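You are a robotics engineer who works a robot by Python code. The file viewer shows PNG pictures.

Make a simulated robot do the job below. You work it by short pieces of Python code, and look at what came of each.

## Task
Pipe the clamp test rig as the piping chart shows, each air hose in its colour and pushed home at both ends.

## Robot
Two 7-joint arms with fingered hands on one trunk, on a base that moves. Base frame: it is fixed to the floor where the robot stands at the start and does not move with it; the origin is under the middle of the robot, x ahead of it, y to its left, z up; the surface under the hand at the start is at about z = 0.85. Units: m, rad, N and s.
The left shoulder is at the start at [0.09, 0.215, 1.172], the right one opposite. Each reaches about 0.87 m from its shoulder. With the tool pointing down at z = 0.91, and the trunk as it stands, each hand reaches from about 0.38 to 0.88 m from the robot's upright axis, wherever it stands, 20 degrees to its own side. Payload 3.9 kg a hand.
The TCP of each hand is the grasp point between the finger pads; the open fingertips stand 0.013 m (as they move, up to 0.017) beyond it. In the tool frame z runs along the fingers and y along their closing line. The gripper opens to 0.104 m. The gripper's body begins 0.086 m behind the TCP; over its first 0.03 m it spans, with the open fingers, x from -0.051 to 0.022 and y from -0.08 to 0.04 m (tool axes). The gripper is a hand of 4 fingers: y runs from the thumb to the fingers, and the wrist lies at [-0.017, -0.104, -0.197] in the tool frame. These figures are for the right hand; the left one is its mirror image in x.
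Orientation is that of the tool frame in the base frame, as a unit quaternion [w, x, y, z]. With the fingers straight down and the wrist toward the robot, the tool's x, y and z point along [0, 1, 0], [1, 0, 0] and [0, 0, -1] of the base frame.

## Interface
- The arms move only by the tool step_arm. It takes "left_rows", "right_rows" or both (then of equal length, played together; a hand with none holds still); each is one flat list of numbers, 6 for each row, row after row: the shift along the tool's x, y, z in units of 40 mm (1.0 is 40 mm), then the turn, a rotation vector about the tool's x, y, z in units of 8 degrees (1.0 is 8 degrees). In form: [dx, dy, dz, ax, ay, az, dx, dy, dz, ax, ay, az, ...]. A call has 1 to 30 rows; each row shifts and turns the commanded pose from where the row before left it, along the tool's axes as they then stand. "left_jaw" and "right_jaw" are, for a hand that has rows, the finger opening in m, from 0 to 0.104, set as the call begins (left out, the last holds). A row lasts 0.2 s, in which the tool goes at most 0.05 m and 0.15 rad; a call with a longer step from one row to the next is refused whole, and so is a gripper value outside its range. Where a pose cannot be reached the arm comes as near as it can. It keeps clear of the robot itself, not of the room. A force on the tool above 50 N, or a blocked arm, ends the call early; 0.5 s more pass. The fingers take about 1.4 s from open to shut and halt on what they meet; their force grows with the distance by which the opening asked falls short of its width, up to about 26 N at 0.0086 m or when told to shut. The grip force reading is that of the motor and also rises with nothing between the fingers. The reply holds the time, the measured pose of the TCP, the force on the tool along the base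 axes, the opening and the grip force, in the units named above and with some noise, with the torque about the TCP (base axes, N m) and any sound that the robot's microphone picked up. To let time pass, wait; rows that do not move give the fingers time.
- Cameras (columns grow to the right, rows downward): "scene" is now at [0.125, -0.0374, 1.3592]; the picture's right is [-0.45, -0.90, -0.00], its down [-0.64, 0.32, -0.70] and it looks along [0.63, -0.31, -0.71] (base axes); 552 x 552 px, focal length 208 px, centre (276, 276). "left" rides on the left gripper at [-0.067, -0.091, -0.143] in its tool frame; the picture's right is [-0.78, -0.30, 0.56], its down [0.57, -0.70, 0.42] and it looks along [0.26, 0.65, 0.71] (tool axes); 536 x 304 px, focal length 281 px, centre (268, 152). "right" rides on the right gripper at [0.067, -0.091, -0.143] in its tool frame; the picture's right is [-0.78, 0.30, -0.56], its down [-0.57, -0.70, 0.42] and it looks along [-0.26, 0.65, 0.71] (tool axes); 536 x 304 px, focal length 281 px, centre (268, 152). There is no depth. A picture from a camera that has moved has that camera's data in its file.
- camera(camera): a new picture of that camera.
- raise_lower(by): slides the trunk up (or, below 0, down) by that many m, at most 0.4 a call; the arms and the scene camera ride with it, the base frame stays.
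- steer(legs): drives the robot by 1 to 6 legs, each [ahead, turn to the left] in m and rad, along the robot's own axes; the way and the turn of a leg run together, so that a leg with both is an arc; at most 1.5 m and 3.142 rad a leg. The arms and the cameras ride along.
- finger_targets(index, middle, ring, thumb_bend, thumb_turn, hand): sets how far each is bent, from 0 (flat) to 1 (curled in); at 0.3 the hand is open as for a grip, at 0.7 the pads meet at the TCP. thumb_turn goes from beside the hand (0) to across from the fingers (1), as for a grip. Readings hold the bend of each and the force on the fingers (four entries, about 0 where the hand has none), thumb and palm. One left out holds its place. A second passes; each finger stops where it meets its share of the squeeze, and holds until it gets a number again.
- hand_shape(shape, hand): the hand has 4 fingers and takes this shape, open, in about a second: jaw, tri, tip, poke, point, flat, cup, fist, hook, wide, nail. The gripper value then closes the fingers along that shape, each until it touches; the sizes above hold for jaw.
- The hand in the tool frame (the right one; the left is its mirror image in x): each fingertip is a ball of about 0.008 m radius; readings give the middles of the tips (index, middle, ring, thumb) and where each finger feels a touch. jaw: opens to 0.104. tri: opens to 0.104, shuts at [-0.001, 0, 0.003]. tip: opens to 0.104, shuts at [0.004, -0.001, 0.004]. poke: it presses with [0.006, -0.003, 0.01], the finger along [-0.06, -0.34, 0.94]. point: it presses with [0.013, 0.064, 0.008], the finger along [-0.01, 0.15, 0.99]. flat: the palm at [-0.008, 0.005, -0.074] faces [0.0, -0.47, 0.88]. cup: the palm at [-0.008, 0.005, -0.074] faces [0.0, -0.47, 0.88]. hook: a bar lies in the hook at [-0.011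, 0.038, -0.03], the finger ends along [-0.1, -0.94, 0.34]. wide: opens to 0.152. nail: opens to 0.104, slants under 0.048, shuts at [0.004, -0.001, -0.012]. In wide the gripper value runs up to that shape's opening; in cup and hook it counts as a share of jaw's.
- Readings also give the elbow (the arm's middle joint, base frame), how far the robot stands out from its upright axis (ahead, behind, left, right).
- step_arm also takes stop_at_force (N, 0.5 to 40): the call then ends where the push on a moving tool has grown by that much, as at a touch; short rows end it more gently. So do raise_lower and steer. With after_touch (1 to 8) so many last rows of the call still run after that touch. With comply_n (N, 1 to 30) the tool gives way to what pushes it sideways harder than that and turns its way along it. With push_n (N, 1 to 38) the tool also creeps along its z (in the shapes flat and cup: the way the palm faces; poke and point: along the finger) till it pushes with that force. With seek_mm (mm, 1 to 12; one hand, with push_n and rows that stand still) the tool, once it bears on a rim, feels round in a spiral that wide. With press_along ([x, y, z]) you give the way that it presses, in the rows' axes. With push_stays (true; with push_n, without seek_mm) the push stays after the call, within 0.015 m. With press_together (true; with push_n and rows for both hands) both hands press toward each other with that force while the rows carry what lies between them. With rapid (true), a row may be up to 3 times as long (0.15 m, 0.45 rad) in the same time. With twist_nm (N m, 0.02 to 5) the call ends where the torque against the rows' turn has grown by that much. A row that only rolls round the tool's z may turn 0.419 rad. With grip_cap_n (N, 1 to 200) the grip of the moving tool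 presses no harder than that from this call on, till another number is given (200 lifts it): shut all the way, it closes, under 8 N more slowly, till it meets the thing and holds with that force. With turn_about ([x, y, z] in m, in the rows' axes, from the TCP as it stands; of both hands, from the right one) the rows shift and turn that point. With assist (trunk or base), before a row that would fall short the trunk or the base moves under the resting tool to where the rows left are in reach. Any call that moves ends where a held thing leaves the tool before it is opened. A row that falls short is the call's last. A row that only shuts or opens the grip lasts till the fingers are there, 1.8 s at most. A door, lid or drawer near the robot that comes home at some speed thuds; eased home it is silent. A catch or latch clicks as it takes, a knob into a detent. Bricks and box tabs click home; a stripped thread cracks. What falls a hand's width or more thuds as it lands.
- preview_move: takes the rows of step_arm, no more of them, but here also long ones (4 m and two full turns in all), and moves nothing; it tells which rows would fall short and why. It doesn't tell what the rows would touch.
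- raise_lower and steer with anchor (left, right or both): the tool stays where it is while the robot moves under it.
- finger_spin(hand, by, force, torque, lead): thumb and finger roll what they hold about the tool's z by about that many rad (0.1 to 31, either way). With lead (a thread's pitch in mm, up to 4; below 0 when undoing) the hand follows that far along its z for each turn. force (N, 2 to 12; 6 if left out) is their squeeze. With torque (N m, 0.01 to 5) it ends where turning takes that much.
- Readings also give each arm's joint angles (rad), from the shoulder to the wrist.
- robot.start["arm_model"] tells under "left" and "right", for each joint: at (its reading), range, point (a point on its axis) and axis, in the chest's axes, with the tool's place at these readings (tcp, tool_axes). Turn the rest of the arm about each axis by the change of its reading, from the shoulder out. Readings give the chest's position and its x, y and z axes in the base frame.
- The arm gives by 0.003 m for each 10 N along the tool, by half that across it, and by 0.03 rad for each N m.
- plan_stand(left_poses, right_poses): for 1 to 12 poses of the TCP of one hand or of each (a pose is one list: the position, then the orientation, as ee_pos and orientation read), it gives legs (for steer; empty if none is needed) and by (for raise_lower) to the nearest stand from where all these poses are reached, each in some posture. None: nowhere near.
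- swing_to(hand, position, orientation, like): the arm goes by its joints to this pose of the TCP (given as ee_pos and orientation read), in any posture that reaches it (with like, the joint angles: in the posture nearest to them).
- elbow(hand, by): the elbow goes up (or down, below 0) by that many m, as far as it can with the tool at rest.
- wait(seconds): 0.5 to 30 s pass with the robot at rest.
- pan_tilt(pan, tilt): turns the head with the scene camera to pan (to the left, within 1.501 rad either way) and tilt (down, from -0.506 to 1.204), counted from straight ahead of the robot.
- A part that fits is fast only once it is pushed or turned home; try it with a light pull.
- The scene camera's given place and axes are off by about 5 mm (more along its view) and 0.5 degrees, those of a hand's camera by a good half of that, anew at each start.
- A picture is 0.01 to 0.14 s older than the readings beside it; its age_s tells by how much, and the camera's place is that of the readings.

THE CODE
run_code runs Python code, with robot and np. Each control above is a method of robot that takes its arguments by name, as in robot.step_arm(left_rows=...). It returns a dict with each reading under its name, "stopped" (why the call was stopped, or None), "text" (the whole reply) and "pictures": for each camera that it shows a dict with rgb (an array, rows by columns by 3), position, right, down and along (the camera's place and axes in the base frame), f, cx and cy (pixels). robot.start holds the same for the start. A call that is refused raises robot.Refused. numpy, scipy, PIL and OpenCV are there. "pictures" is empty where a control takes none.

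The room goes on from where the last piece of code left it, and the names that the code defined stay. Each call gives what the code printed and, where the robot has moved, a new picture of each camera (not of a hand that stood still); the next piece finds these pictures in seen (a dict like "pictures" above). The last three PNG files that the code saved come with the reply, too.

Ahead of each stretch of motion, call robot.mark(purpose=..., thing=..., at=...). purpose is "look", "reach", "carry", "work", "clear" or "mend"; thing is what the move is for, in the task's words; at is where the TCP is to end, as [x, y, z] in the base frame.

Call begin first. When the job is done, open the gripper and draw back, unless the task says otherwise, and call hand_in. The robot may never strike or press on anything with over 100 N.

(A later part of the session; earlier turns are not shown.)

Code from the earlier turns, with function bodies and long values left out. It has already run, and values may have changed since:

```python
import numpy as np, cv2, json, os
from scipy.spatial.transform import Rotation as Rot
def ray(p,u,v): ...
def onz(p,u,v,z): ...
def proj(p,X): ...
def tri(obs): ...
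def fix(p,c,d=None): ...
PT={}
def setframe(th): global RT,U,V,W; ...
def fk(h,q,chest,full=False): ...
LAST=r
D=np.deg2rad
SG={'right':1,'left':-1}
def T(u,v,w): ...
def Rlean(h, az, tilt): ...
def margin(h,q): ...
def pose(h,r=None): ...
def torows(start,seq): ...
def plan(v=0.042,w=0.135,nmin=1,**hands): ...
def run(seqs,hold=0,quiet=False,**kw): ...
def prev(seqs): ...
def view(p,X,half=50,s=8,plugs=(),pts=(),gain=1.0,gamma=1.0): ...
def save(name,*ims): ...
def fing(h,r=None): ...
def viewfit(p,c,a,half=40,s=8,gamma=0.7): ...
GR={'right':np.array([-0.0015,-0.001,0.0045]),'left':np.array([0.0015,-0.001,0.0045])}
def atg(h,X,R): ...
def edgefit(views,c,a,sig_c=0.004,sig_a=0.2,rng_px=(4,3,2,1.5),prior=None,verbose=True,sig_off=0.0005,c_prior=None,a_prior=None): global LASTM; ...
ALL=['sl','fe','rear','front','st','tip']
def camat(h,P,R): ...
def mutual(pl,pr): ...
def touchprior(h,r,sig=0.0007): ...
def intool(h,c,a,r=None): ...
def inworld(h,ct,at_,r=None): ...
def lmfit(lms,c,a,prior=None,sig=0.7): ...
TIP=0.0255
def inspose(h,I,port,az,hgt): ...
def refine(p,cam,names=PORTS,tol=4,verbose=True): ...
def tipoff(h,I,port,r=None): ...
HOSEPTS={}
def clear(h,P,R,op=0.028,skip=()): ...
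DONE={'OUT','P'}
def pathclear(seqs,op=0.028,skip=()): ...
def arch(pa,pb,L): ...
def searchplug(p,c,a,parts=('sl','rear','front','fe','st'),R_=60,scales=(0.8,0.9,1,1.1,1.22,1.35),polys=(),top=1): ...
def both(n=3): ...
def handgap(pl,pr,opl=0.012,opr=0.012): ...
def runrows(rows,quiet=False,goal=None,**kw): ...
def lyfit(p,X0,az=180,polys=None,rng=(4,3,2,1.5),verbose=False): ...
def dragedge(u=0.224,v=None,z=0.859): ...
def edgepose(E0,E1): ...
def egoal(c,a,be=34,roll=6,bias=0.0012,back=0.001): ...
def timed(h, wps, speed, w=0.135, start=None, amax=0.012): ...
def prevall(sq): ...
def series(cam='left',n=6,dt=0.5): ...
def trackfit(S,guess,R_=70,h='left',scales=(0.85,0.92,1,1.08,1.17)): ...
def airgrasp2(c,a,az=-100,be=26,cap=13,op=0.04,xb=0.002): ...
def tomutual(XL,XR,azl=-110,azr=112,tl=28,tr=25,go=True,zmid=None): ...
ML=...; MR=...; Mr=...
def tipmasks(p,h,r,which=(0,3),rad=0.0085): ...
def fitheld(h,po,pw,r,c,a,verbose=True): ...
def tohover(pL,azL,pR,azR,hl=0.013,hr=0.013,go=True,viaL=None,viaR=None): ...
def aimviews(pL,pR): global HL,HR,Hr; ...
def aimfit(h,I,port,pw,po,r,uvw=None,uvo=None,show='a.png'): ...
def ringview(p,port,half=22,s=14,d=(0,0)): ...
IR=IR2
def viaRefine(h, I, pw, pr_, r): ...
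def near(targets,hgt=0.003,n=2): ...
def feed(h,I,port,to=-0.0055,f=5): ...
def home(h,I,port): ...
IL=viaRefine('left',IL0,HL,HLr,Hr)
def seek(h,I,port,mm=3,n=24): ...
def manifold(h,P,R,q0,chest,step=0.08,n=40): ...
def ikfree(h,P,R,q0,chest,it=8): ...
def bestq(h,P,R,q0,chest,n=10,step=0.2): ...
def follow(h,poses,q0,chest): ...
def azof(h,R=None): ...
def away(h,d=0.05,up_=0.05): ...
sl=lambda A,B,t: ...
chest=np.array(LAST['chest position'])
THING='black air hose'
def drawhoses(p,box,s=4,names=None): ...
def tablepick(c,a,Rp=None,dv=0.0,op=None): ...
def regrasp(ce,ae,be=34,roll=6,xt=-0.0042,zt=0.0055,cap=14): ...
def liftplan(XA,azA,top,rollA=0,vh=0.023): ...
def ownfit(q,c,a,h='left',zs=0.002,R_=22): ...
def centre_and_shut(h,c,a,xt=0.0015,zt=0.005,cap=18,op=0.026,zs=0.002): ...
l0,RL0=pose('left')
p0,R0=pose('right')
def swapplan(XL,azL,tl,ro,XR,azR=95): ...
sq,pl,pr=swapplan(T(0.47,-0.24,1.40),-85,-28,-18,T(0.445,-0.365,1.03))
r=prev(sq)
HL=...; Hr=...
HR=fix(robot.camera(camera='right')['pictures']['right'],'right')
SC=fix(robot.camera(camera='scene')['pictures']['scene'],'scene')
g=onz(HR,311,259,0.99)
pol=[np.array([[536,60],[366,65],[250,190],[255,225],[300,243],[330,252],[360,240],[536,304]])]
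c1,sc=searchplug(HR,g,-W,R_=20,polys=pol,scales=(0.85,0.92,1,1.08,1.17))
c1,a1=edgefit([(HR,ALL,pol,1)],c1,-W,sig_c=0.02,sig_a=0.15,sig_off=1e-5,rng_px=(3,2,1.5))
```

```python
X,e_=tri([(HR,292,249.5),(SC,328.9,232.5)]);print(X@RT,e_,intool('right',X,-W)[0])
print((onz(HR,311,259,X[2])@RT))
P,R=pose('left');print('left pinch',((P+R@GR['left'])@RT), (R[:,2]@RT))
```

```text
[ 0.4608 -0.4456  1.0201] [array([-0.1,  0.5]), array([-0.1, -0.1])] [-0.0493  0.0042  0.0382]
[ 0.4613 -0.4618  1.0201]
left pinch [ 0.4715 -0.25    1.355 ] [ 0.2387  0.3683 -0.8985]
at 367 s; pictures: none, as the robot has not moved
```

```python
RR=Rlean('right',95,20)
a_=atg('right',T(0.452,-0.372,1.058),RR);b_=atg('right',T(0.452,-0.388,1.008),RR)
robot.mark(purpose="mend",thing=THING,at=[float(x) for x in b_[0]])
run(plan(right=[a_],v=0.012),quiet=True)
run(plan(right=[b_],v=0.018),right_jaw=0.05);fing('left')
S=series('right',n=2)
save('a.png',*[view(p,b_[0],90,3,gamma=0.6) for p in S])
```

```text
t 369.8 stopped None
  right pinch [ 0.4524 -0.3827  1.01  ] F [-0.5, 0.0, 0.1] open 0.0477 grip 0.0 q [0.747, 1.51, -1.18, 2.0, 1.494, -0.412, 0.394]
  > right joints allow a turn about the tool's z of: [0.0, 0.0]
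  err right [-0.2  0.3 -0.6] mm 0.36 deg
   left_bend [0.71, 0.68, 1.0, 0.69, 1.0]
   left_finger forces [11.5, 14.8, 0.0, 0.1, 15.2, 0.1]
   left_fingertips [[-0.0073, 0.005, 0.004], [0.0107, 0.0112, 0.0036], [0.0302, -0.0043, -0.0655], [0.001, -0.0102, 0.0027]]
   left_touch [[-0.0028, 0.0044, 0.0007], [0.0075, 0.0072, 0.0057], None, [0.002, -0.0043, 0.003]]
   left_wrist_torque [0.02, -0.02, 0.01]
at 371 s; pictures: scene, right, a.png
```

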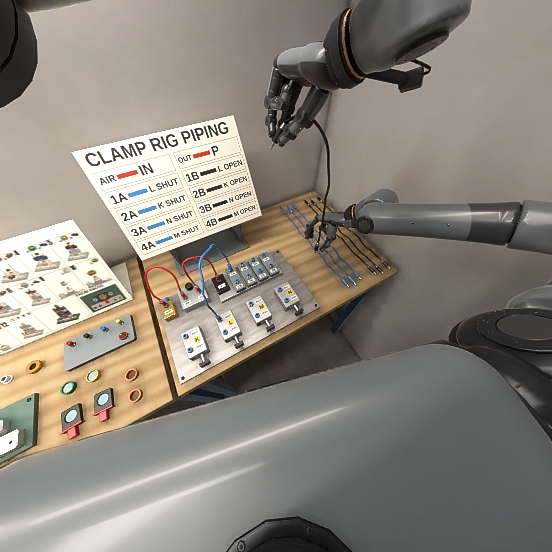

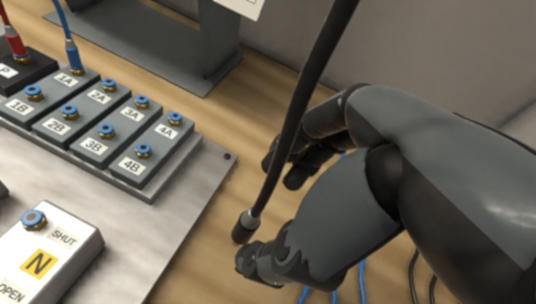

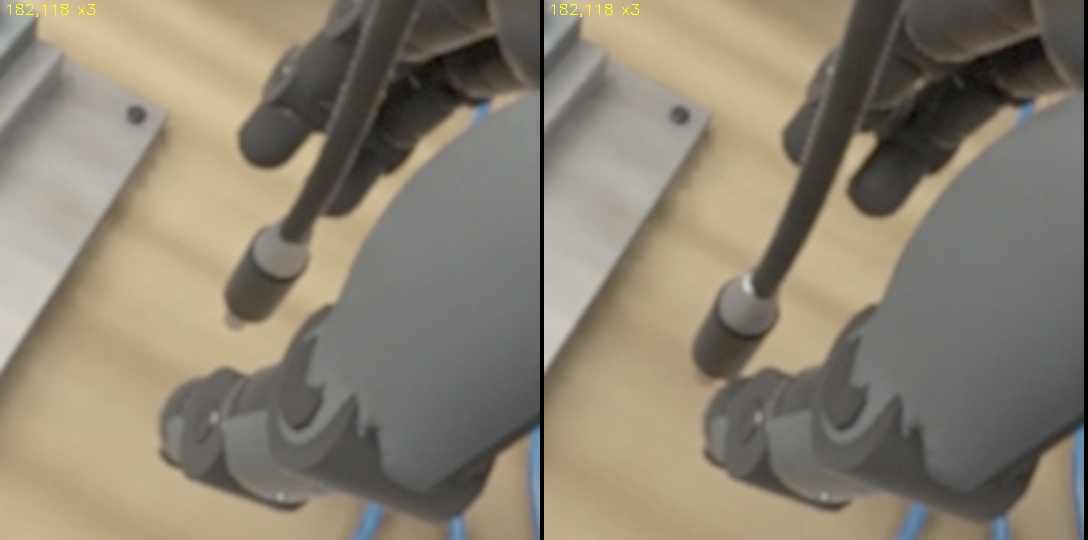

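```python
S2=series('right',n=4);SC=fix(robot.camera(camera='scene')['pictures']['scene'],'scene');fing('left')
g=T(0.452,-0.385,1.008);FF=[];ims=[]
for q in S+S2:
    c1,a1,sc=ownfit(q,g,-W,'right',zs=0.01,R_=35);FF.append((q['t'],c1,a1));ims.append(viewfit(q,c1,a1,30,4))
save('a.png',*ims);save('b.png',view(SC,c1,25,11,[(c1,a1)],gamma=0.7))
```

```text
left_bend [0.71, 0.68, 1.0, 0.69, 1.0]
   left_finger forces [11.3, 15.1, 0.1, 0.0, 15.4, 0.0]
   left_fingertips [[-0.0073, 0.005, 0.004], [0.0107, 0.0112, 0.0036], [0.0302, -0.0043, -0.0655], [0.0015, -0.0105, 0.0029]]
   left_touch [[-0.0031, 0.0038, 0.001], [0.0084, 0.007, 0.0051], None, [0.001, -0.004, 0.0039]]
   left_wrist_torque [0.0, 0.03, -0.01]
plug [ 0.4561 -0.3876  1.0044] 1.11 in tool [-0.0028  0.0032  0.0073] [-0.33  0.03  0.94]
plug [ 0.438  -0.3785  1.0022] 0.95 in tool [ 0.0064 -0.0141  0.0131] [-0.31 -0.01  0.95]
plug [ 0.441  -0.3808  1.0028] 0.99 in tool [ 0.0042 -0.0113  0.0116] [-0.32 -0.    0.95]
plug [ 0.4411 -0.3809  1.0027] 0.99 in tool [ 0.0041 -0.0112  0.0117] [-0.32 -0.    0.95]
plug [ 0.4411 -0.3809  1.0026] 1.0 in tool [ 0.0041 -0.0112  0.0118] [-0.32 -0.    0.95]
plug [ 0.4412 -0.3809  1.0024] 0.99 in tool [ 0.004  -0.0111  0.012 ] [-0.32 -0.    0.95]
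at 374 s; pictures: scene, a.png, b.png
```

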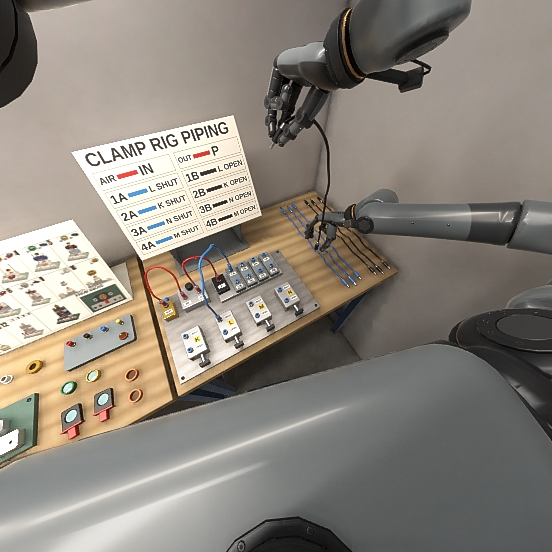

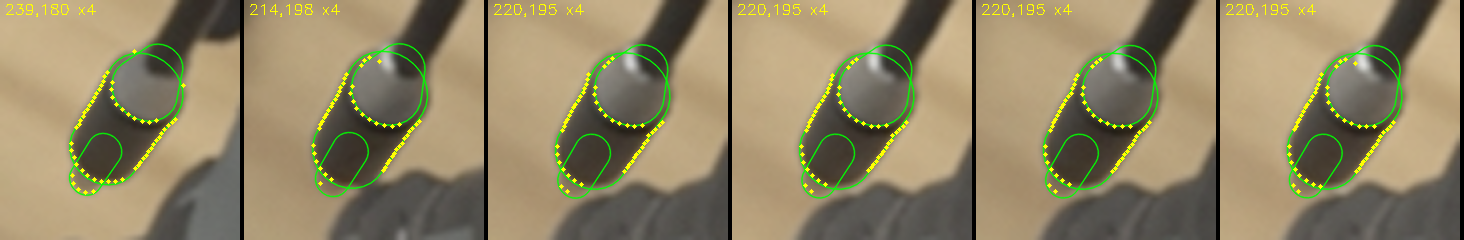

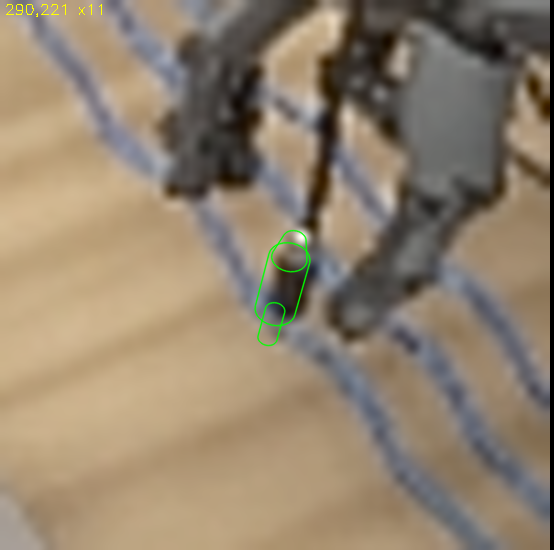

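```python
SCr=refine(SC,'scene',verbose=False)
X,e_=tri([(S2[-1],*proj(S2[-1],c1)),(SCr,290+290/11,221+285/11)]);print(X@RT,e_)
o,d=ray(S2[-1],*proj(S2[-1],c1));zz=0.5*(X[2]+c1[2]);cc=o+d*(zz-o[2])/d[2];print(cc@RT)
centre_and_shut('right',cc,a1,xt=0.0012,op=0.03);fing('left')
```

```text
no ports
[ 0.4388 -0.3809  1.0056] [array([-0.4,  1.2]), array([-0.1, -0.2])]
[ 0.4404 -0.3808  1.004 ]
corr [  6.2 -11.4   5.5]
plug [ 0.4417 -0.3814  1.0038] 0.93 in tool [-0.0034  0.0007  0.0053] [-0.32  0.01  0.95]
corr [-1.9  1.2  0.3]
t 376.3 stopped None
  right pinch [ 0.4424 -0.3783  1.0059] F [0.2, -0.4, 0.1] open 0.0046 grip 12.9 q [0.719, 1.534, -1.187, 2.042, 1.433, -0.384, 0.445]
  > right joints allow a turn about the tool's z of: [0.0, 0.0]
   right_bend [0.67, 0.71, 1.0, 0.67, 1.0]
   right_finger forces [8.0, 4.6, 0.1, 0.0, 10.8, 0.0]
   right_fingertips [[0.0079, 0.0115, 0.0043], [-0.0103, 0.0047, 0.0035], [-0.0298, -0.0069, -0.0611], [0.0001, -0.0114, 0.002]]
   right_touch [[0.0047, 0.0068, 0.0034], [-0.0056, 0.0036, 0.006], None, [0.0015, -0.0049, 0.0034]]
   right_wrist_torque [0.03, -0.03, 0.03]
   left_bend [0.71, 0.68, 1.0, 0.69, 1.0]
   left_finger forces [10.5, 16.4, 0.1, 0.1, 16.5, 0.1]
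   left_fingertips [[-0.0073, 0.005, 0.004], [0.0107, 0.0112, 0.0036], [0.0302, -0.0043, -0.0655], [0.0015, -0.0105, 0.0029]]
   left_touch [[-0.0028, 0.0039, 0.0012], [0.0079, 0.0062, 0.0059], None, [0.0025, -0.004, 0.0029]]
   left_wrist_torque [0.05, 0.01, 0.0]
at 376 s; pictures: scene, right, a.png
```

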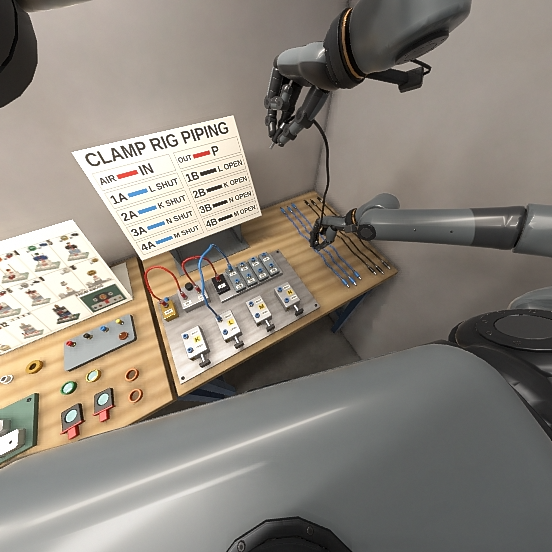

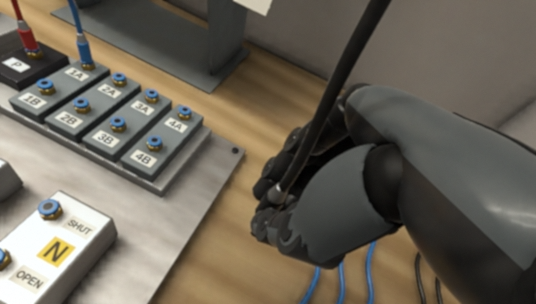

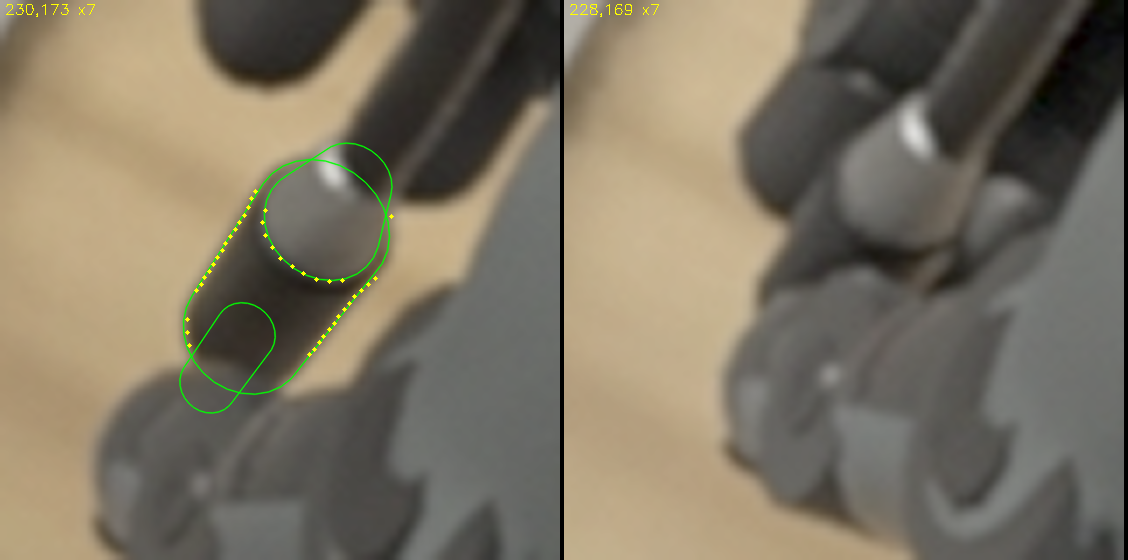

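```python
HOSEPTS['1A-LS']=HOSEPTS['1A-LS']+np.outer(np.sin(np.linspace(0,np.pi,60))**2,T(0.008,0.018,0))
def Ityp(h,be,cz=0.005): return (np.array([-SG[h]*0.002,0.001,cz]),np.array([-SG[h]*np.sin(D(be)),0,np.cos(D(be))]))
QL=np.array([0.14,1.08,-0.76,2.2,-2.6,0.9,-1.9]);QR=np.array([0.97,0.63,-1.49,1.59,0.51,-0.65,1.14])
def table(h,port,azs,I,dzs=(0,),op=0.022):
    for az in azs:
        P,R=inspose(h,I,port,az,-0.014);m=[]
        for dz in dzs:
            q=bestq(h,P-0.008*W,R,QL if h=='left' else QR,chest+[0,0,dz],8);m.append(None if q is None else round(float(margin(h,q)),2))
        print(port,az,clear(h,P,R,op,skip=(port,)),m)
table('left','LO',(-130,-120,-110,-100,-60,-50,-40,-30),Ityp('left',15),(0,-0.1,0.1))
table('right','1B',(80,95,110,125),Ityp('right',12))
```

```text
LO -130 [(-3, '1A-LS', 'middle'), (0, 'LS', 'middle'), (13, 'L', 'middle')] [0.34, 0.14, 0.32]
LO -120 [(-3, '1A-LS', 'middle'), (-2, 'LS', 'middle'), (13, 'L', 'middle')] [0.25, 0.07, 0.2]
LO -110 [(-1, 'LS', 'middle'), (-1, '1A-LS', 'middle'), (13, 'L', 'middle')] [0.06, 0.01, 0.05]
LO -100 [(3, 'LS', 'middle'), (4, '1A-LS', 'index'), (13, 'L', 'middle')] [-0.14, -0.04, -0.13]
LO -60 [(6, 'LS', 'index'), (10, '1A-LS', 'index'), (13, 'L', 'middle')] [0.0, 0.08, -0.16]
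LO -50 [(9, 'LS', 'index'), (13, '1A-LS', 'index'), (14, 'L', 'middle')] [0.04, -0.01, -0.13]
LO -40 [(13, 'LS', 'index'), (14, 'L', 'middle'), (18, '1A-LS', 'index')] [0.04, -0.11, -0.1]
LO -30 [(14, 'L', 'middle'), (16, 'LS', 'index'), (22, '1A-LS', 'index')] [-0.04, -0.19, -0.08]
1B 80 [(13, 'manifold', 'middle'), (13, '1A-LS', 'index'), (14, '1A', 'index')] [0.79]
1B 95 [(13, 'manifold', 'middle'), (13, '1A-LS', 'index'), (15, '1A', 'middle')] [0.78]
1B 110 [(10, '1A-LS', 'middle'), (11, '1A', 'middle'), (13, 'manifold', 'middle')] [0.81]
1B 125 [(8, '1A-LS', 'middle'), (11, '1A', 'middle'), (13, 'manifold', 'middle')] [0.86]
at 376 s; pictures: none, as the robot has not moved
```

```python
import copy
H0=copy.deepcopy(HOSEPTS);D0=set(DONE)
QL1=QL.copy();QL2=QL+np.array([0,0,0,0,np.pi,0,np.pi]);QL2[5]*=-1
def table2(port,azs,I):
    for az in azs:
        P,R=inspose('left',I,port,az,-0.014);m=[]
        for Q in(QL1,QL2):
            qs=follow('left',[inspose('left',I,port,a,-0.022) for a in np.linspace(-120,az,5)],Q,chest);q=qs[-1];m.append(None if q is None else round(float(margin('left',q)),2))
        print(port,az,clear('left',P,R,0.02,skip=(port,))[:2],m)
order=[('1B','LO'),('2A','KS'),('2B','KO'),('3A','NS'),('3B','NO'),('4A','MS'),('4B','MO')]
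for pr_,pl_ in order:
    table2(pl_,(-125,-110,-90,-70,-50,-30),Ityp('left',15));table('right',pr_,(70,90,110),Ityp('right',12),op=0.02)
    HOSEPTS[pr_+'-'+pl_]=arch(pr_,pl_,0.47);DONE|={pr_,pl_}
HOSEPTS.clear();HOSEPTS.update(H0);DONE.clear();DONE.update(D0)
```

```text
LO -125 [(-3, '1A-LS', 'middle'), (-1, 'LS', 'middle')] [0.32, 0.28]
LO -110 [(0, 'LS', 'middle'), (0, '1A-LS', 'middle')] [0.06, 0.22]
LO -90 [(2, '1A-LS', 'index'), (5, 'LS', 'index')] [-0.27, 0.27]
LO -70 [(4, 'LS', 'index'), (7, '1A-LS', 'index')] [-0.41, 0.39]
LO -50 [(9, 'LS', 'index'), (14, 'L', 'middle')] [-0.56, 0.48]
LO -30 [(14, 'L', 'middle'), (16, 'LS', 'index')] [-0.12, 0.35]
1B 70 [(1, '1A-LS', 'camera'), (13, 'manifold', 'middle'), (15, '1A', 'index')] [0.8]
1B 90 [(13, 'manifold', 'middle'), (13, '1A-LS', 'index'), (16, '1A', 'index')] [0.78]
1B 110 [(11, '1A-LS', 'middle'), (11, '1A', 'middle'), (13, 'manifold', 'middle')] [0.81]
KS -125 [(13, 'K', 'middle'), (19, 'KO', 'thumb')] [0.43, 0.4]
KS -110 [(13, 'K', 'middle'), (17, 'KO', 'thumb')] [0.36, 0.29]
KS -90 [(13, 'K', 'middle'), (16, 'KO', 'thumb')] [0.11, 0.2]
KS -70 [(13, 'K', 'middle'), (18, 'KO', 'thumb')] [-0.27, 0.22]
KS -50 [(14, 'K', 'middle'), (24, 'KO', 'thumb')] [-0.52, 0.34]
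KS -30 [(6, '1B-LO', 'camera'), (14, 'K', 'middle')] [-0.32, 0.42]
2A 70 [(-13, '1B-LO', 'camera'), (13, 'manifold', 'middle'), (18, '1A-LS', 'camera')] [0.94]
2A 90 [(3, '1B-LO', 'camera'), (13, 'manifold', 'middle'), (25, '1A', 'index')] [0.95]
2A 110 [(13, 'manifold', 'middle'), (18, '1A', 'index'), (26, '1A-LS', 'index')] [0.99]
KO -125 [(-3, '2A-KS', 'middle'), (-1, 'KS', 'middle')] [0.33, 0.3]
KO -110 [(0, 'KS', 'middle'), (0, '2A-KS', 'middle')] [0.26, 0.21]
KO -90 [(3, '2A-KS', 'index'), (5, 'KS', 'index')] [0.1, 0.15]
KO -70 [(4, 'KS', 'index'), (7, '2A-KS', 'index')] [-0.21, 0.19]
KO -50 [(9, 'KS', 'index'), (14, 'K', 'middle')] [-0.62, 0.28]
KO -30 [(14, 'K', 'middle'), (16, 'KS', 'index')] [-1.16, 0.37]
2B 70 [(10, '1B-LO', 'camera'), (13, 'manifold', 'middle'), (15, '2A', 'index')] [0.78]
2B 90 [(12, '2A-KS', 'index'), (13, 'manifold', 'middle'), (16, '2A', 'index')] [0.76]
2B 110 [(10, '2A-KS', 'middle'), (11, '2A', 'middle'), (13, 'manifold', 'middle')] [0.79]
NS -125 [(13, 'N', 'middle'), (19, 'NO', 'thumb')] [0.3, 0.72]
NS -110 [(13, 'N', 'middle'), (16, 'NO', 'thumb')] [0.39, 0.73]
NS -90 [(12, 'N', 'middle'), (16, 'NO', 'thumb')] [0.54, 0.59]
NS -70 [(13, 'N', 'middle'), (18, 'NO', 'thumb')] [0.53, 0.41]
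NS -50 [(14, 'N', 'middle'), (23, 'NO', 'thumb')] [0.43, 0.23]
NS -30 [(14, 'N', 'middle'), (30, 'NO', 'thumb')] [0.32, 0.08]
3A 70 [(13, 'manifold', 'middle'), (15, '1B-LO', 'camera'), (22, '4A', 'middle')] [0.93]
3A 90 [(13, 'manifold', 'middle'), (25, '2A', 'index'), (26, '3B', 'thumb')] [0.94]
3A 110 [(13, 'manifold', 'middle'), (19, '2A', 'index'), (26, '2A-KS', 'index')] [1.0]
NO -125 [(-3, '3A-NS', 'middle'), (-1, 'NS', 'middle')] [0.24, 0.65]
NO -110 [(0, '3A-NS', 'middle'), (0, 'NS', 'middle')] [0.36, 0.68]
NO -90 [(2, '3A-NS', 'index'), (5, 'NS', 'index')] [0.51, 0.56]
NO -70 [(4, 'NS', 'index'), (7, '3A-NS', 'index')] [0.48, 0.36]
NO -50 [(9, 'NS', 'index'), (14, 'N', 'middle')] [0.37, 0.2]
NO -30 [(14, 'N', 'middle'), (16, 'NS', 'index')] [0.25, 0.05]
3B 70 [(-44, '3A-NS', 'wrist'), (13, 'manifold', 'middle'), (15, '3A', 'index')] [0.75]
3B 90 [(-18, '3A-NS', 'wrist'), (13, 'manifold', 'middle'), (16, '3A', 'index')] [0.75]
3B 110 [(-10, '3A-NS', 'camera'), (11, '3A', 'middle'), (13, 'manifold', 'middle')] [0.79]
MS -125 [(-39, '1B-LO', 'wrist'), (3, '1A-LS', 'wrist')] [0.25, 0.48]
MS -110 [(-17, '1B-LO', 'wrist'), (13, 'M', 'middle')] [0.1, 0.5]
MS -90 [(10, '1B-LO', 'wrist'), (12, 'M', 'middle')] [0.27, 0.57]
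MS -70 [(13, 'M', 'middle'), (18, 'MO', 'thumb')] [0.42, 0.54]
MS -50 [(14, 'M', 'middle'), (14, '3B-NO', 'camera')] [0.41, 0.36]
MS -30 [(-18, '3B-NO', 'camera'), (14, 'M', 'middle')] [0.25, 0.18]
4A 70 [(-5, '3B-NO', 'camera'), (-4, '3A-NS', 'wrist'), (13, 'manifold', 'middle')] [0.93]
4A 90 [(-14, '3B-NO', 'camera'), (7, '3A-NS', 'camera'), (13, 'manifold', 'middle')] [0.95]
4A 110 [(9, '3A-NS', 'camera'), (13, 'manifold', 'middle'), (16, '3B-NO', 'camera')] [1.03]
MO -125 [(-4, '1B-LO', 'wrist'), (-3, '4A-MS', 'middle')] [0.12, 0.41]
MO -110 [(0, 'MS', 'middle'), (0, '4A-MS', 'middle')] [0.08, 0.44]
MO -90 [(2, '4A-MS', 'index'), (5, 'MS', 'index')] [0.24, 0.52]
MO -70 [(4, 'MS', 'index'), (7, '4A-MS', 'index')] [0.38, 0.52]
MO -50 [(9, 'MS', 'index'), (14, 'M', 'middle')] [0.28, 0.33]
MO -30 [(14, 'M', 'middle'), (16, 'MS', 'index')] [0.13, 0.19]
4B 70 [(-5, '3A-NS', 'camera'), (-4, '3B-NO', 'wrist'), (6, '4A-MS', 'camera')] [0.75]
4B 90 [(-5, '3A-NS', 'camera'), (3, '3B-NO', 'camera'), (13, 'manifold', 'middle')] [0.76]
4B 110 [(4, '3B-NO', 'camera'), (8, '3A-NS', 'camera'), (11, '4A-MS', 'middle')] [0.8]
at 376 s; pictures: none, as the robot has not moved
```

```python
def tomutual2(XL,XR,azl,azr,viaL=(),viaR=(),tl=26,tr=22,go=True,dl=0,dr=0):
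    pl=atg('left',XL,Rlean('left',azl,tl));pr=atg('right',XR,Rlean('right',azr,tr))
    def via(h,pts,goal):
        R0=pose(h)[1];return [(X,sl(R0,goal[1],t)) for X,t in pts]+[goal]
    wl,wr=via('left',viaL,pl),via('right',viaR,pr)
    n=max(len(plan(left=wl)['left'])+dl,len(plan(right=wr)['right'])+dr)
    sq={'left':[pose('left')]*dl+plan(left=wl,nmin=n-dl)['left'],'right':[pose('right')]*dr+plan(right=wr,nmin=n-dr)['right']}
    pathclear(sq,0.012);print('gap',min(handgap(a,b) for a,b in zip(sq['left'],sq['right'])),'span',np.round([np.linalg.norm(a[0]-b[0]) for a,b in zip(sq['left'],sq['right'])][::2],2));mutual(pl,pr)
    r=robot.preview_move(**{h+'_rows':torows(pose(h),s) for h,s in sq.items()});print(n,r['text'].split('\n')[0])
    if go and 'every row' in r['text']:
        robot.mark(purpose="carry",thing=THING,at=[float(x) for x in pl[0]])
        run(sq);fing('left');fing('right');mutualviews();return True
def mutualviews():
    global ML,MR,Mr
    ML,MR,Mr=both();pl,pr=pose('left'),pose('right')
    save('a.png',view(ML,pr[0]-0.005*W,45,7,gamma=0.6),view(MR,pl[0]-0.005*W,45,7,gamma=0.6))
    save('b.png',view(ML,pl[0],45,7,gamma=0.6),view(MR,pr[0],45,7,gamma=0.6))
tomutual2(T(0.355,-0.07,1.03),T(0.405,-0.185,1.03),-118,122,viaL=[(T(0.40,-0.13,1.21),0.6)],dr=3,go=False)
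```

```text
clearance left [((17, '1A-LS', 'palm'), 11), ((25, '1A-LS', 'palm'), 10), ((43, '1A-LS', 'ring'), 9)]
 clearance right [((101, 'NS', 'middle'), 9), ((101, 'NS', 'thumb'), 8), ((106, 'NS', 'middle'), 10)]
gap (78, 'index', 'index') span [0.37 0.34 0.3  0.24 0.17 0.13]
left cam sees [320. 106.] dist 0.263 from (tool of other) [ 0.94 -0.08 -0.34]
right cam sees [116. 147.] dist 0.231 from (tool of other) [-0.89  0.18 -0.42]
cam gap 0.202
12 every row is in reach
at 376 s; pictures: scene
```

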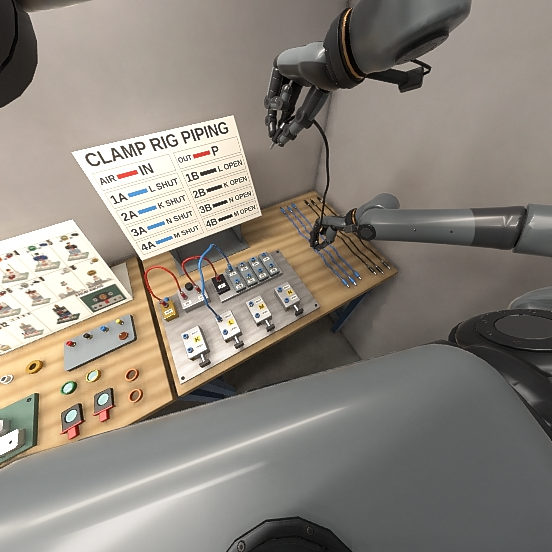

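```python
tomutual2(T(0.35,-0.07,1.02),T(0.385,-0.185,1.02),-116,120,viaL=[(T(0.39,-0.14,1.21),0.6)],dr=3)
```

```text
clearance left [((18, '1A-LS', 'palm'), 11), ((25, '1A-LS', 'palm'), 10), ((43, '1A-LS', 'palm'), 9)]
 clearance right [((90, 'NS', 'middle'), 9), ((91, 'NS', 'middle'), 8), ((95, 'NS', 'middle'), 10)]
gap (74, 'index', 'index') span [0.37 0.34 0.3  0.24 0.17 0.13]
left cam sees [338. 114.] dist 0.255 from (tool of other) [ 0.93 -0.07 -0.36]
right cam sees [133. 142.] dist 0.232 from (tool of other) [-0.91  0.08 -0.41]
cam gap 0.194
12 every row is in reach
t 379.3 stopped None
  left pinch [ 0.3498 -0.0723  1.0247] F [0.0, -0.4, -0.5] open 0.0013 grip 12.0 q [1.377, 1.213, -1.766, 2.442, -2.751, 0.768, -1.101]
  right pinch [ 0.3813 -0.1806  1.0232] F [-0.3, 0.4, 0.4] open 0.0039 grip 12.4 q [0.784, 1.347, -1.257, 2.318, 1.229, -0.525, 0.482]
  > left joints allow a turn about the tool's z of: [2.793, -6.283]
  > right joints allow a turn about the tool's z of: [2.269, -3.491]
  err left [0.9 2.3 1.6] mm 0.46 deg
  err right [-2.2 -0.3  0.4] mm 0.35 deg
   left_bend [0.72, 0.66, 1.0, 0.7, 1.0]
   left_finger forces [9.2, 13.9, 0.0, 0.0, 10.9, 0.0]
   left_fingertips [[-0.0077, 0.0013, 0.002], [0.0108, 0.0126, 0.0054], [0.0302, -0.0043, -0.0655], [-0.0016, -0.0073, 0.0021]]
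   left_touch [[-0.0034, 0.0048, 0.0068], [0.0077, 0.0094, 0.0052], None, [0.0017, -0.0025, 0.0033]]
   left_wrist_torque [-0.04, 0.01, 0.01]
   right_bend [0.67, 0.71, 1.0, 0.67, 1.0]
   right_finger forces [9.2, 4.4, 0.1, 0.0, 10.8, 0.0]
   right_fingertips [[0.0079, 0.0115, 0.0043], [-0.0103, 0.0047, 0.0035], [-0.0299, -0.0046, -0.0646], [0.0006, -0.011, 0.002]]
   right_touch [[0.0045, 0.0063, 0.0025], [-0.0058, 0.0035, 0.0073], None, [0.0007, -0.0047, 0.0032]]
   right_wrist_torque [0.01, -0.03, 0.03]
at 379 s; pictures: scene, right, left, a.png, b.png
```

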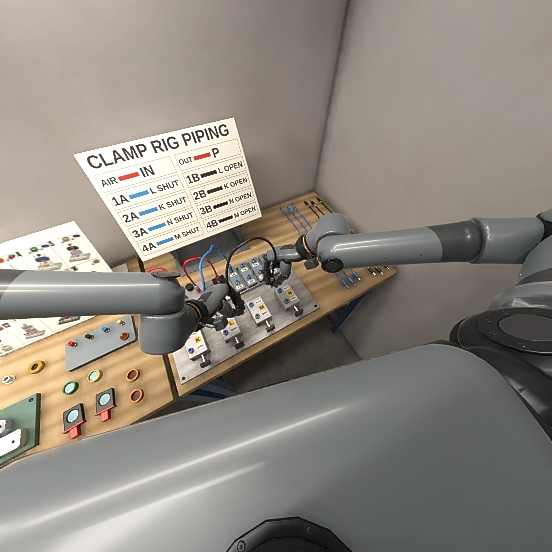

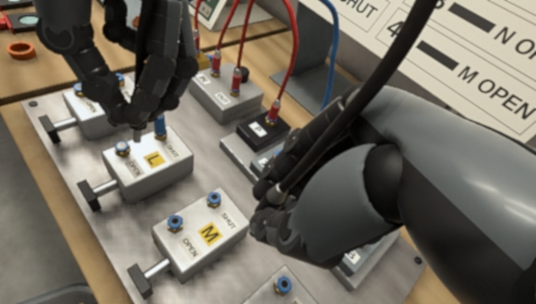

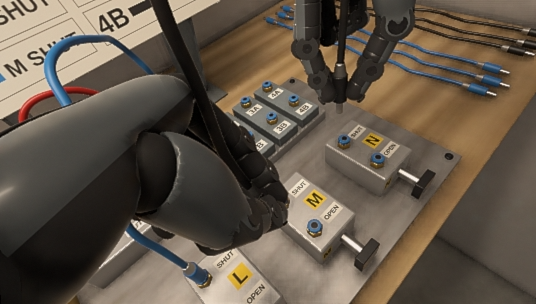

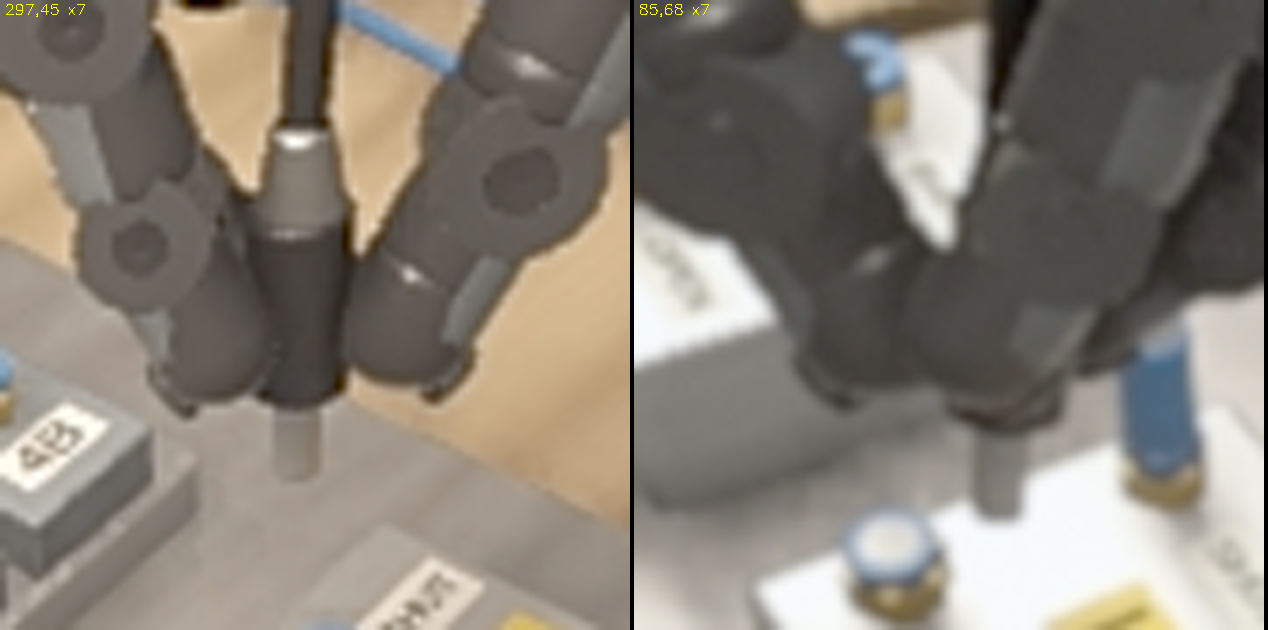

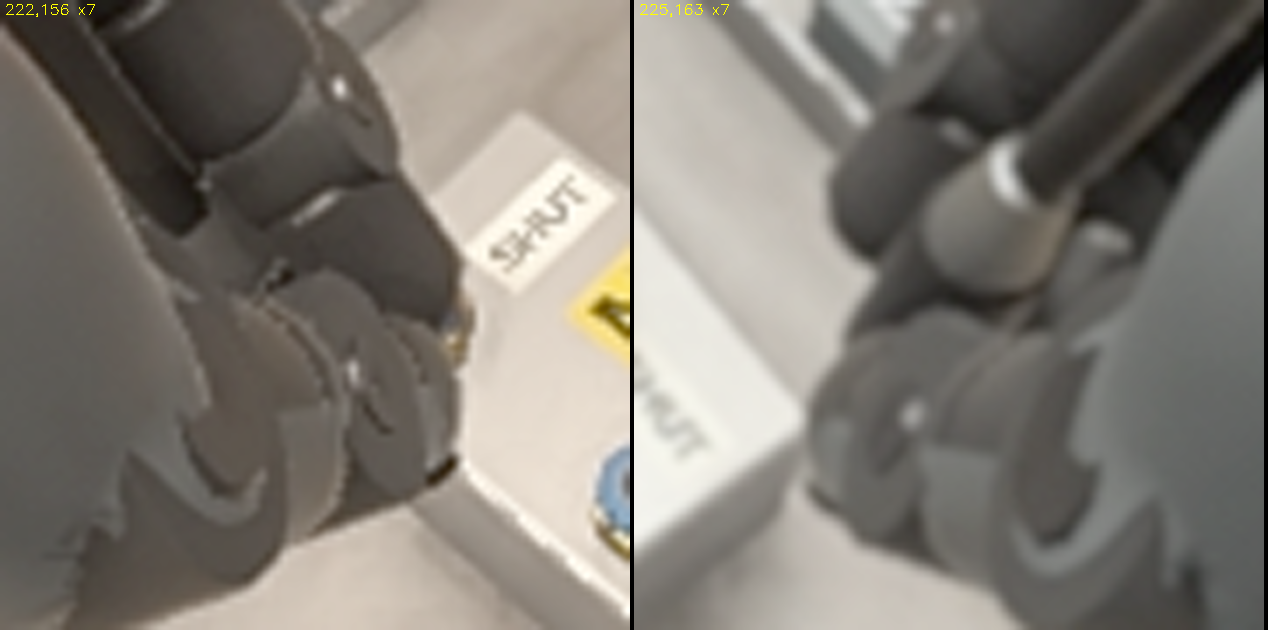

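```python
def crop(p,X,x,y,half=45,s=7):
    uv=proj(p,X);return (int(uv[0])-half+x/s,int(uv[1])-half+y/s)
def fitboth(lR,lL,edge=(True,True)):
    # lX=(tip in other view, neck in other view, neck in own view) as pixels of the x7 crops; None to leave one out
    global IR,IL
    pl,pr=pose('left',Mr),pose('right',Mr)
    for h,l,po,pw,P,e,nm in(('right',lR,ML,MR,pr[0],edge[0],'a.png'),('left',lL,MR,ML,pl[0],edge[1],'b.png')):
        c,a=inworld(h,*Ityp(h,12),Mr);lm=[]
        for (t,p,X),xy in zip(((0.025,po,P-0.005*W),(-0.0205,po,P-0.005*W),(-0.0205,pw,P)),l):
            if xy is not None: lm.append((p,t,crop(p,X,xy[0]%634,xy[1])))
        c,a=lmfit(lm,c,a,prior=touchprior(h,Mr,0.0012),sig=0.7);print(h,'lm',intool(h,c,a,Mr))
        if e: c,a=fitheld(h,po,pw,Mr,c,a)
        I=intool(h,c,a,Mr);print(h,I,'tip',(I[0]+I[1]*TIP).round(4))
        save(nm,viewfit(po,c,a,40,7),viewfit(pw,c,a,40,7))
        if h=='right': IR=I
        else: IL=I
fitboth(((296,470),(306,128),(1040,178)),((998,507),(1008,116),(178,212)))
```

```text
lm res [ 0.2 -0.4 -1.3 -0.7 -0.6  1.3 -0.2  0.5  1.4 -0.   0.1 -0.6  0.4  0.4]
right lm (array([0.002 , 0.002 , 0.0004]), array([-0.2134, -0.0533,  0.9755]))
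fit n 63 rms 0.59 sd mm [0.4 0.3 0.5] deg [0.4 0.7] off [[-0.1, -0.1, -0.0], [-0.2, 0.0, -0.0]]
right (array([0.0027, 0.0016, 0.0005]), array([-0.1629, -0.0515,  0.9853])) tip [-0.0015  0.0003  0.0257]
lm res [-0.2  0.9 -1.6  0.7 -0.7 -1.5  0.9  0.4 -0.  -0.1  0.3  1.6  0.1  1.1]
left lm (array([0.0042, 0.0044, 0.004 ]), array([ 0.1244, -0.1151,  0.9855]))
fit n 49 rms 0.58 sd mm [0.3 0.3 0.6] deg [0.9 0.8] off [[0.5, -0.2, -0.0], [-0.0, 0.4, 0.1]]
left (array([0.0046, 0.0045, 0.0042]), array([ 0.1252, -0.128 ,  0.9838])) tip [0.0078 0.0012 0.0293]
at 379 s; pictures: a.png, b.png
```

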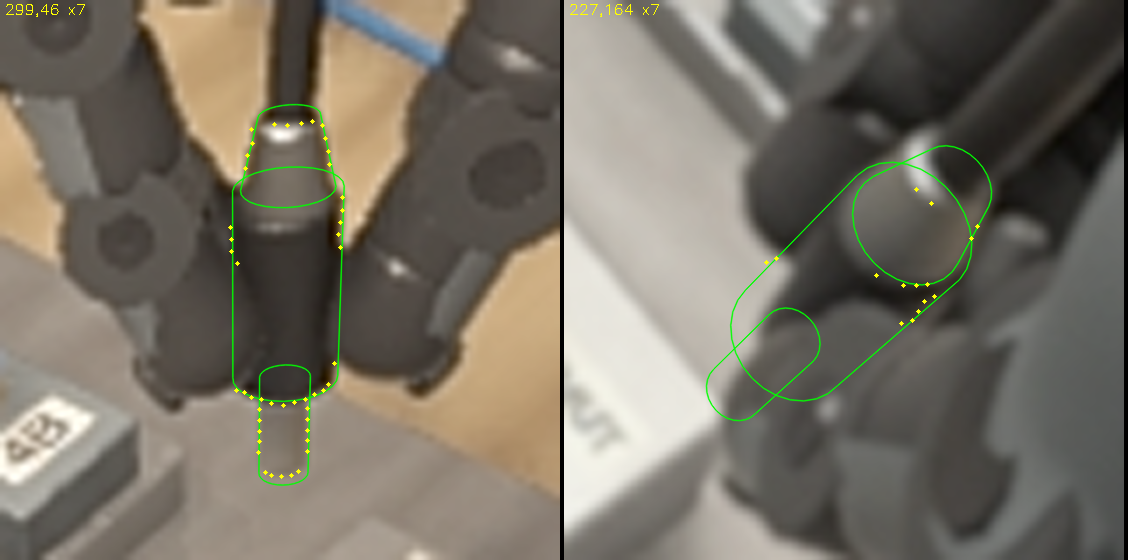

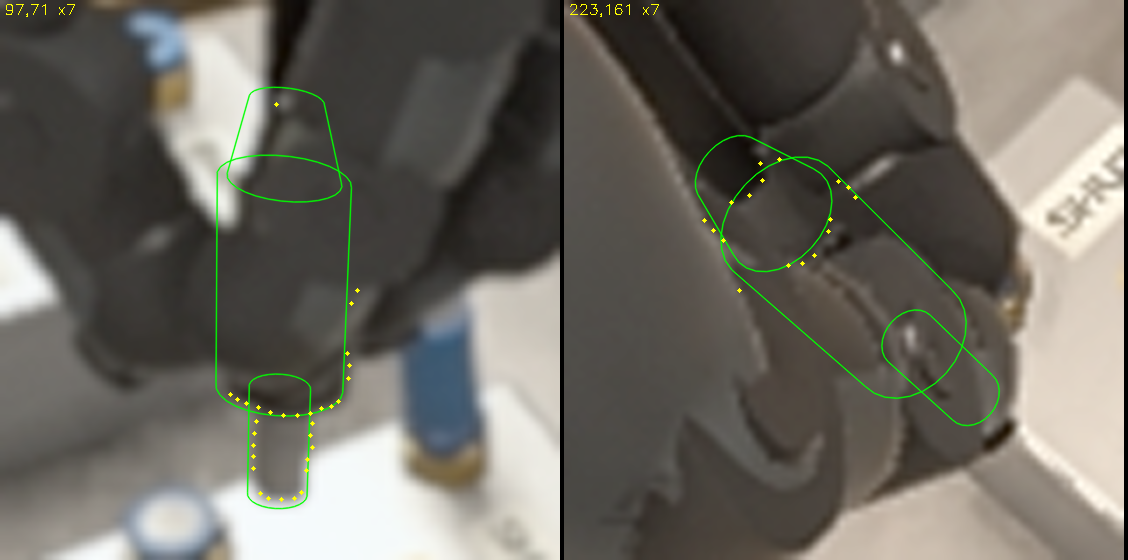

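```python
def margins(pL,azL,pR,azR):
    for h,I,p,az in(('left',IL,pL,azL),('right',IR,pR,azR)):
        qs=follow(h,[inspose(h,I,p,az,z) for z in(0.05,0.01,-0.022)],LAST[h+'_joint angles'],chest);print(h,[None if q is None else round(float(margin(h,q)),2) for q in qs])
for az in(-115,-122,-128): margins('LO',az,'1B',100)
tohover('LO',-122,'1B',100,go=False)
```

```text
left [-0.11, -0.17, -0.16]
right [0.58, 0.69, 0.78]
left [-0.1, -0.19, -0.23]
right [0.58, 0.69, 0.78]
left [-0.09, -0.15, -0.17]
right [0.58, 0.69, 0.78]
left home clearance [(8, 'LS', 'middle'), (8, '1A-LS', 'middle'), (11, 'L', 'thumb')]
right home clearance [(8, 'manifold', 'thumb'), (14, '1A', 'middle'), (16, '1A-LS', 'middle')]
 clearance left [((13, '1A-LS', 'middle'), 7), ((14, '1A-LS', 'middle'), 6), ((16, '1A-LS', 'middle'), 5)]
 clearance right [((16, '1A-LS', 'index'), 5), ((16, '1A-LS', 'index'), 6), ((17, '1A-LS', 'index'), 7)]
gap (65, 'palm', 'camera') right port in left cam [253. 101.] left port in right cam [-219.  379.]
8 rows: every row is in reach
left fingertips at the last pose, as now bent (base frame): [[0.338, 0.081, 0.954], [0.353, 0.095, 0.95], [0.337, 0.128, 1.014], [0.331, 0.089, 0.952]]
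right fingertips at the last pose, as now bent (base frame): [[0.525, 0.04, 0.946], [0.528, 0.02, 0.943], [0.529, -0.012, 1.007], [0.508, 0.024, 0.946]]
at 379 s; pictures: scene
```

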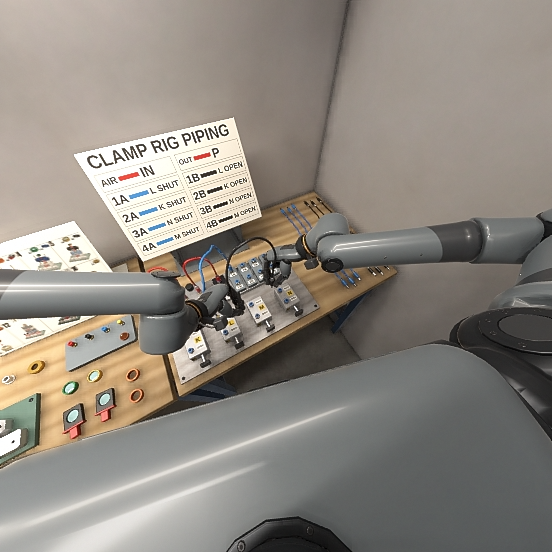

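```python
for az in(-122,-132,-142):
    P,R=inspose('left',IL,'LO',az,-0.02);print(az,clear('left',*inspose('left',IL,'LO',az,-0.014),0.02,skip=('LO',)))
    q0,_=ikfree('left',P,R,LAST['left_joint angles'],chest,30)
    for q in manifold('left',P,R,q0,chest,0.4,6): print('  ',q.round(2),round(margin('left',q),2),fk('left',q,chest,True)[2][3].round(3))
print(LAST['left_elbow'])
```

```text
-122 [(9, '1A-LS', 'middle'), (9, 'LS', 'middle'), (11, 'L', 'thumb')]
   [-0.24  0.92 -0.56  2.32 -2.94  0.81 -2.43] -0.08 [0.027 0.441 1.164]
   [-0.05  1.06 -0.73  2.34 -3.    0.84 -2.17] -0.14 [0.075 0.465 1.191]
   [ 0.17  1.16 -0.94  2.36 -3.05  0.86 -1.95] -0.19 [0.121 0.475 1.218]
   [ 0.41  1.21 -1.18  2.37 -3.1   0.9  -1.76] -0.24 [0.163 0.476 1.245]
   [ 0.66  1.22 -1.43  2.38 -3.14  0.93 -1.58] -0.28 [0.203 0.469 1.27 ]
   [ 0.91  1.19 -1.68  2.39 -3.18  0.98 -1.4 ] -0.32 [0.241 0.454 1.296]
   [ 1.15  1.11 -1.92  2.38 -2.83  1.03 -1.21] 0.03 [0.281 0.428 1.324]
   [ 1.37  0.97 -2.13  2.38 -3.21  1.08 -1.  ] -0.35 [0.319 0.389 1.352]
   [ 1.55  0.79 -2.29  2.36 -3.2   1.14 -0.76] -0.34 [0.352 0.333 1.38 ]
   [ 1.7   0.56 -2.42  2.35 -3.16  1.2  -0.51] -0.3 [0.371 0.262 1.403]
   [ 1.82  0.31 -2.51  2.33 -3.11  1.24 -0.26] -0.24 [0.371 0.184 1.417]
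   [ 1.93  0.04 -2.57  2.31 -3.03  1.27  0.  ] -0.17 [0.351 0.106 1.419]
   [ 2.03 -0.23 -2.61  2.28 -2.95  1.28  0.26] -0.09 [0.312 0.036 1.41 ]
-132 [(11, 'LS', 'middle'), (11, '1A-LS', 'middle'), (11, 'L', 'thumb')]
   [-0.16  1.03 -0.59  2.26 -2.72  0.68 -2.6 ] 0.14 [0.051 0.46  1.185]
   [ 0.03  1.15 -0.77  2.29 -2.81  0.67 -2.34] 0.05 [0.094 0.477 1.214]
   [ 0.24  1.23 -0.98  2.31 -2.91  0.68 -2.12] -0.04 [0.132 0.483 1.24 ]
   [ 0.47  1.28 -1.21  2.34 -2.99  0.7  -1.91] -0.13 [0.168 0.482 1.265]
   [ 0.71  1.28 -1.45  2.35 -3.08  0.73 -1.72] -0.22 [0.202 0.475 1.288]
   [ 0.94  1.25 -1.69  2.36 -3.16  0.77 -1.53] -0.29 [0.235 0.462 1.312]
   [ 1.2   1.17 -1.96  2.37 -2.83  0.83 -1.3 ] 0.03 [0.274 0.436 1.34 ]
   [ 1.38  1.06 -2.13  2.37 -3.29  0.88 -1.11] -0.42 [0.305 0.407 1.362]
   [ 1.55  0.89 -2.31  2.37 -3.32  0.97 -0.88] -0.46 [0.338 0.358 1.388]
   [ 1.7   0.67 -2.45  2.36 -3.33  1.06 -0.63] -0.47 [0.363 0.294 1.409]
   [ 1.81  0.42 -2.55  2.35 -3.31  1.15 -0.38] -0.45 [0.372 0.219 1.423]
   [ 1.9   0.16 -2.62  2.33 -3.26  1.23 -0.13] -0.4 [0.362 0.14  1.425]
   [ 1.98 -0.12 -2.68  2.31 -3.19  1.29  0.13] -0.32 [0.332 0.066 1.415]
-142 [(8, '1A-LS', 'ring'), (12, 'LS', 'ring'), (12, 'L', 'thumb')]
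   [-0.04  1.12 -0.68  2.19 -2.47  0.55 -2.83] 0.17 [0.079 0.474 1.207]
   [ 0.15  1.23 -0.86  2.22 -2.58  0.52 -2.58] 0.28 [0.116 0.484 1.236]
   [ 0.35  1.29 -1.06  2.25 -2.7   0.5  -2.34] 0.16 [0.148 0.487 1.26 ]
   [ 0.56  1.32 -1.27  2.27 -2.83  0.51 -2.12] 0.03 [0.177 0.484 1.283]
   [ 0.78  1.32 -1.49  2.3  -2.96  0.53 -1.9 ] -0.1 [0.205 0.477 1.304]
   [ 0.99  1.29 -1.71  2.32 -3.09  0.56 -1.68] -0.23 [0.233 0.465 1.325]
   [ 1.24  1.21 -1.99  2.34 -2.83  0.62 -1.4 ] 0.03 [0.27  0.441 1.353]
   [ 1.37  1.13 -2.12  2.35 -3.32  0.67 -1.24] -0.46 [0.291 0.422 1.369]
   [ 1.54  0.99 -2.3   2.36 -3.42  0.76 -1.  ] -0.56 [0.323 0.383 1.393]
   [ 1.68  0.8  -2.45  2.36 -3.48  0.87 -0.75] -0.62 [0.35  0.328 1.414]
   [ 1.79  0.56 -2.57  2.35 -3.5   1.   -0.51] -0.64 [0.367 0.26  1.428]
   [ 1.88  0.31 -2.66  2.34 -3.48  1.13 -0.27] -0.62 [0.368 0.183 1.432]
   [ 1.95  0.03 -2.73  2.33 -3.43  1.24 -0.03] -0.56 [0.351 0.106 1.424]
[0.2872, 0.4329, 1.3891]
at 379 s; pictures: none, as the robot has not moved
```

```python
pl=inspose('left',IL,'LO',-116,0.04);pr=inspose('right',IR,'1B',100,0.013)
sq=plan(left=[pl],right=[(pr[0]+0.035*W-0.01*V,pr[1]),pr],v=0.032)
pathclear(sq,0.012,skip=('LO','1B'));print(min(handgap(a,b) for a,b in zip(sq['left'],sq['right'])),proj(camat('left',*pl),PT['1B']).round(),proj(camat('left',*pl),PT['1B']+0.05*W).round())
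r=prev(sq)
def aimviewR(pR):
    global HL,HR,Hr
    HL,HR,Hr=both(3);cR,aR=inworld('right',*IR);print('tipoff R',tipoff('right',IR,pR))
    save('b.png',view(HR,PT[pR],35,9,[(cR,aR)],pts=[PT[pR]],gamma=0.6),view(HL,PT[pR],35,9,[(cR,aR)],pts=[PT[pR]],gamma=0.6))
if 'every row' in r['text']:
    robot.mark(purpose="carry",thing=THING,at=[float(x) for x in pr[0]])
    run(sq);fing('left');fing('right');aimviewR('1B')
```

```text
clearance left [((17, '1A-LS', 'middle'), 6), ((17, '1A-LS', 'middle'), 7), ((17, '1A-LS', 'palm'), 0)]
 clearance right [((16, '1A-LS', 'index'), 6), ((17, '1A-LS', 'index'), 7), ((18, '1A-LS', 'index'), 5)]
(53, 'palm', 'camera') [277. 108.] [257.  78.]
8 rows: left hand would fall short: row 6, 7, 8 (row 6: joint 4, 5 at its end (1 is at the shoulder); short by 0.004 m and 0.017 rad; another posture of the arm reaches the last pose; with assist the robot looks for a place from which the rows are in reach)
left fingertips at the last pose, as now bent (base frame): [[0.339, 0.081, 0.981], [0.353, 0.096, 0.977], [0.334, 0.128, 1.041], [0.331, 0.088, 0.979]]
right fingertips at the last pose, as now bent (base frame): [[0.525, 0.04, 0.946], [0.528, 0.02, 0.944], [0.529, -0.012, 1.007], [0.508, 0.024, 0.946]]
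at 379 s; pictures: scene
```

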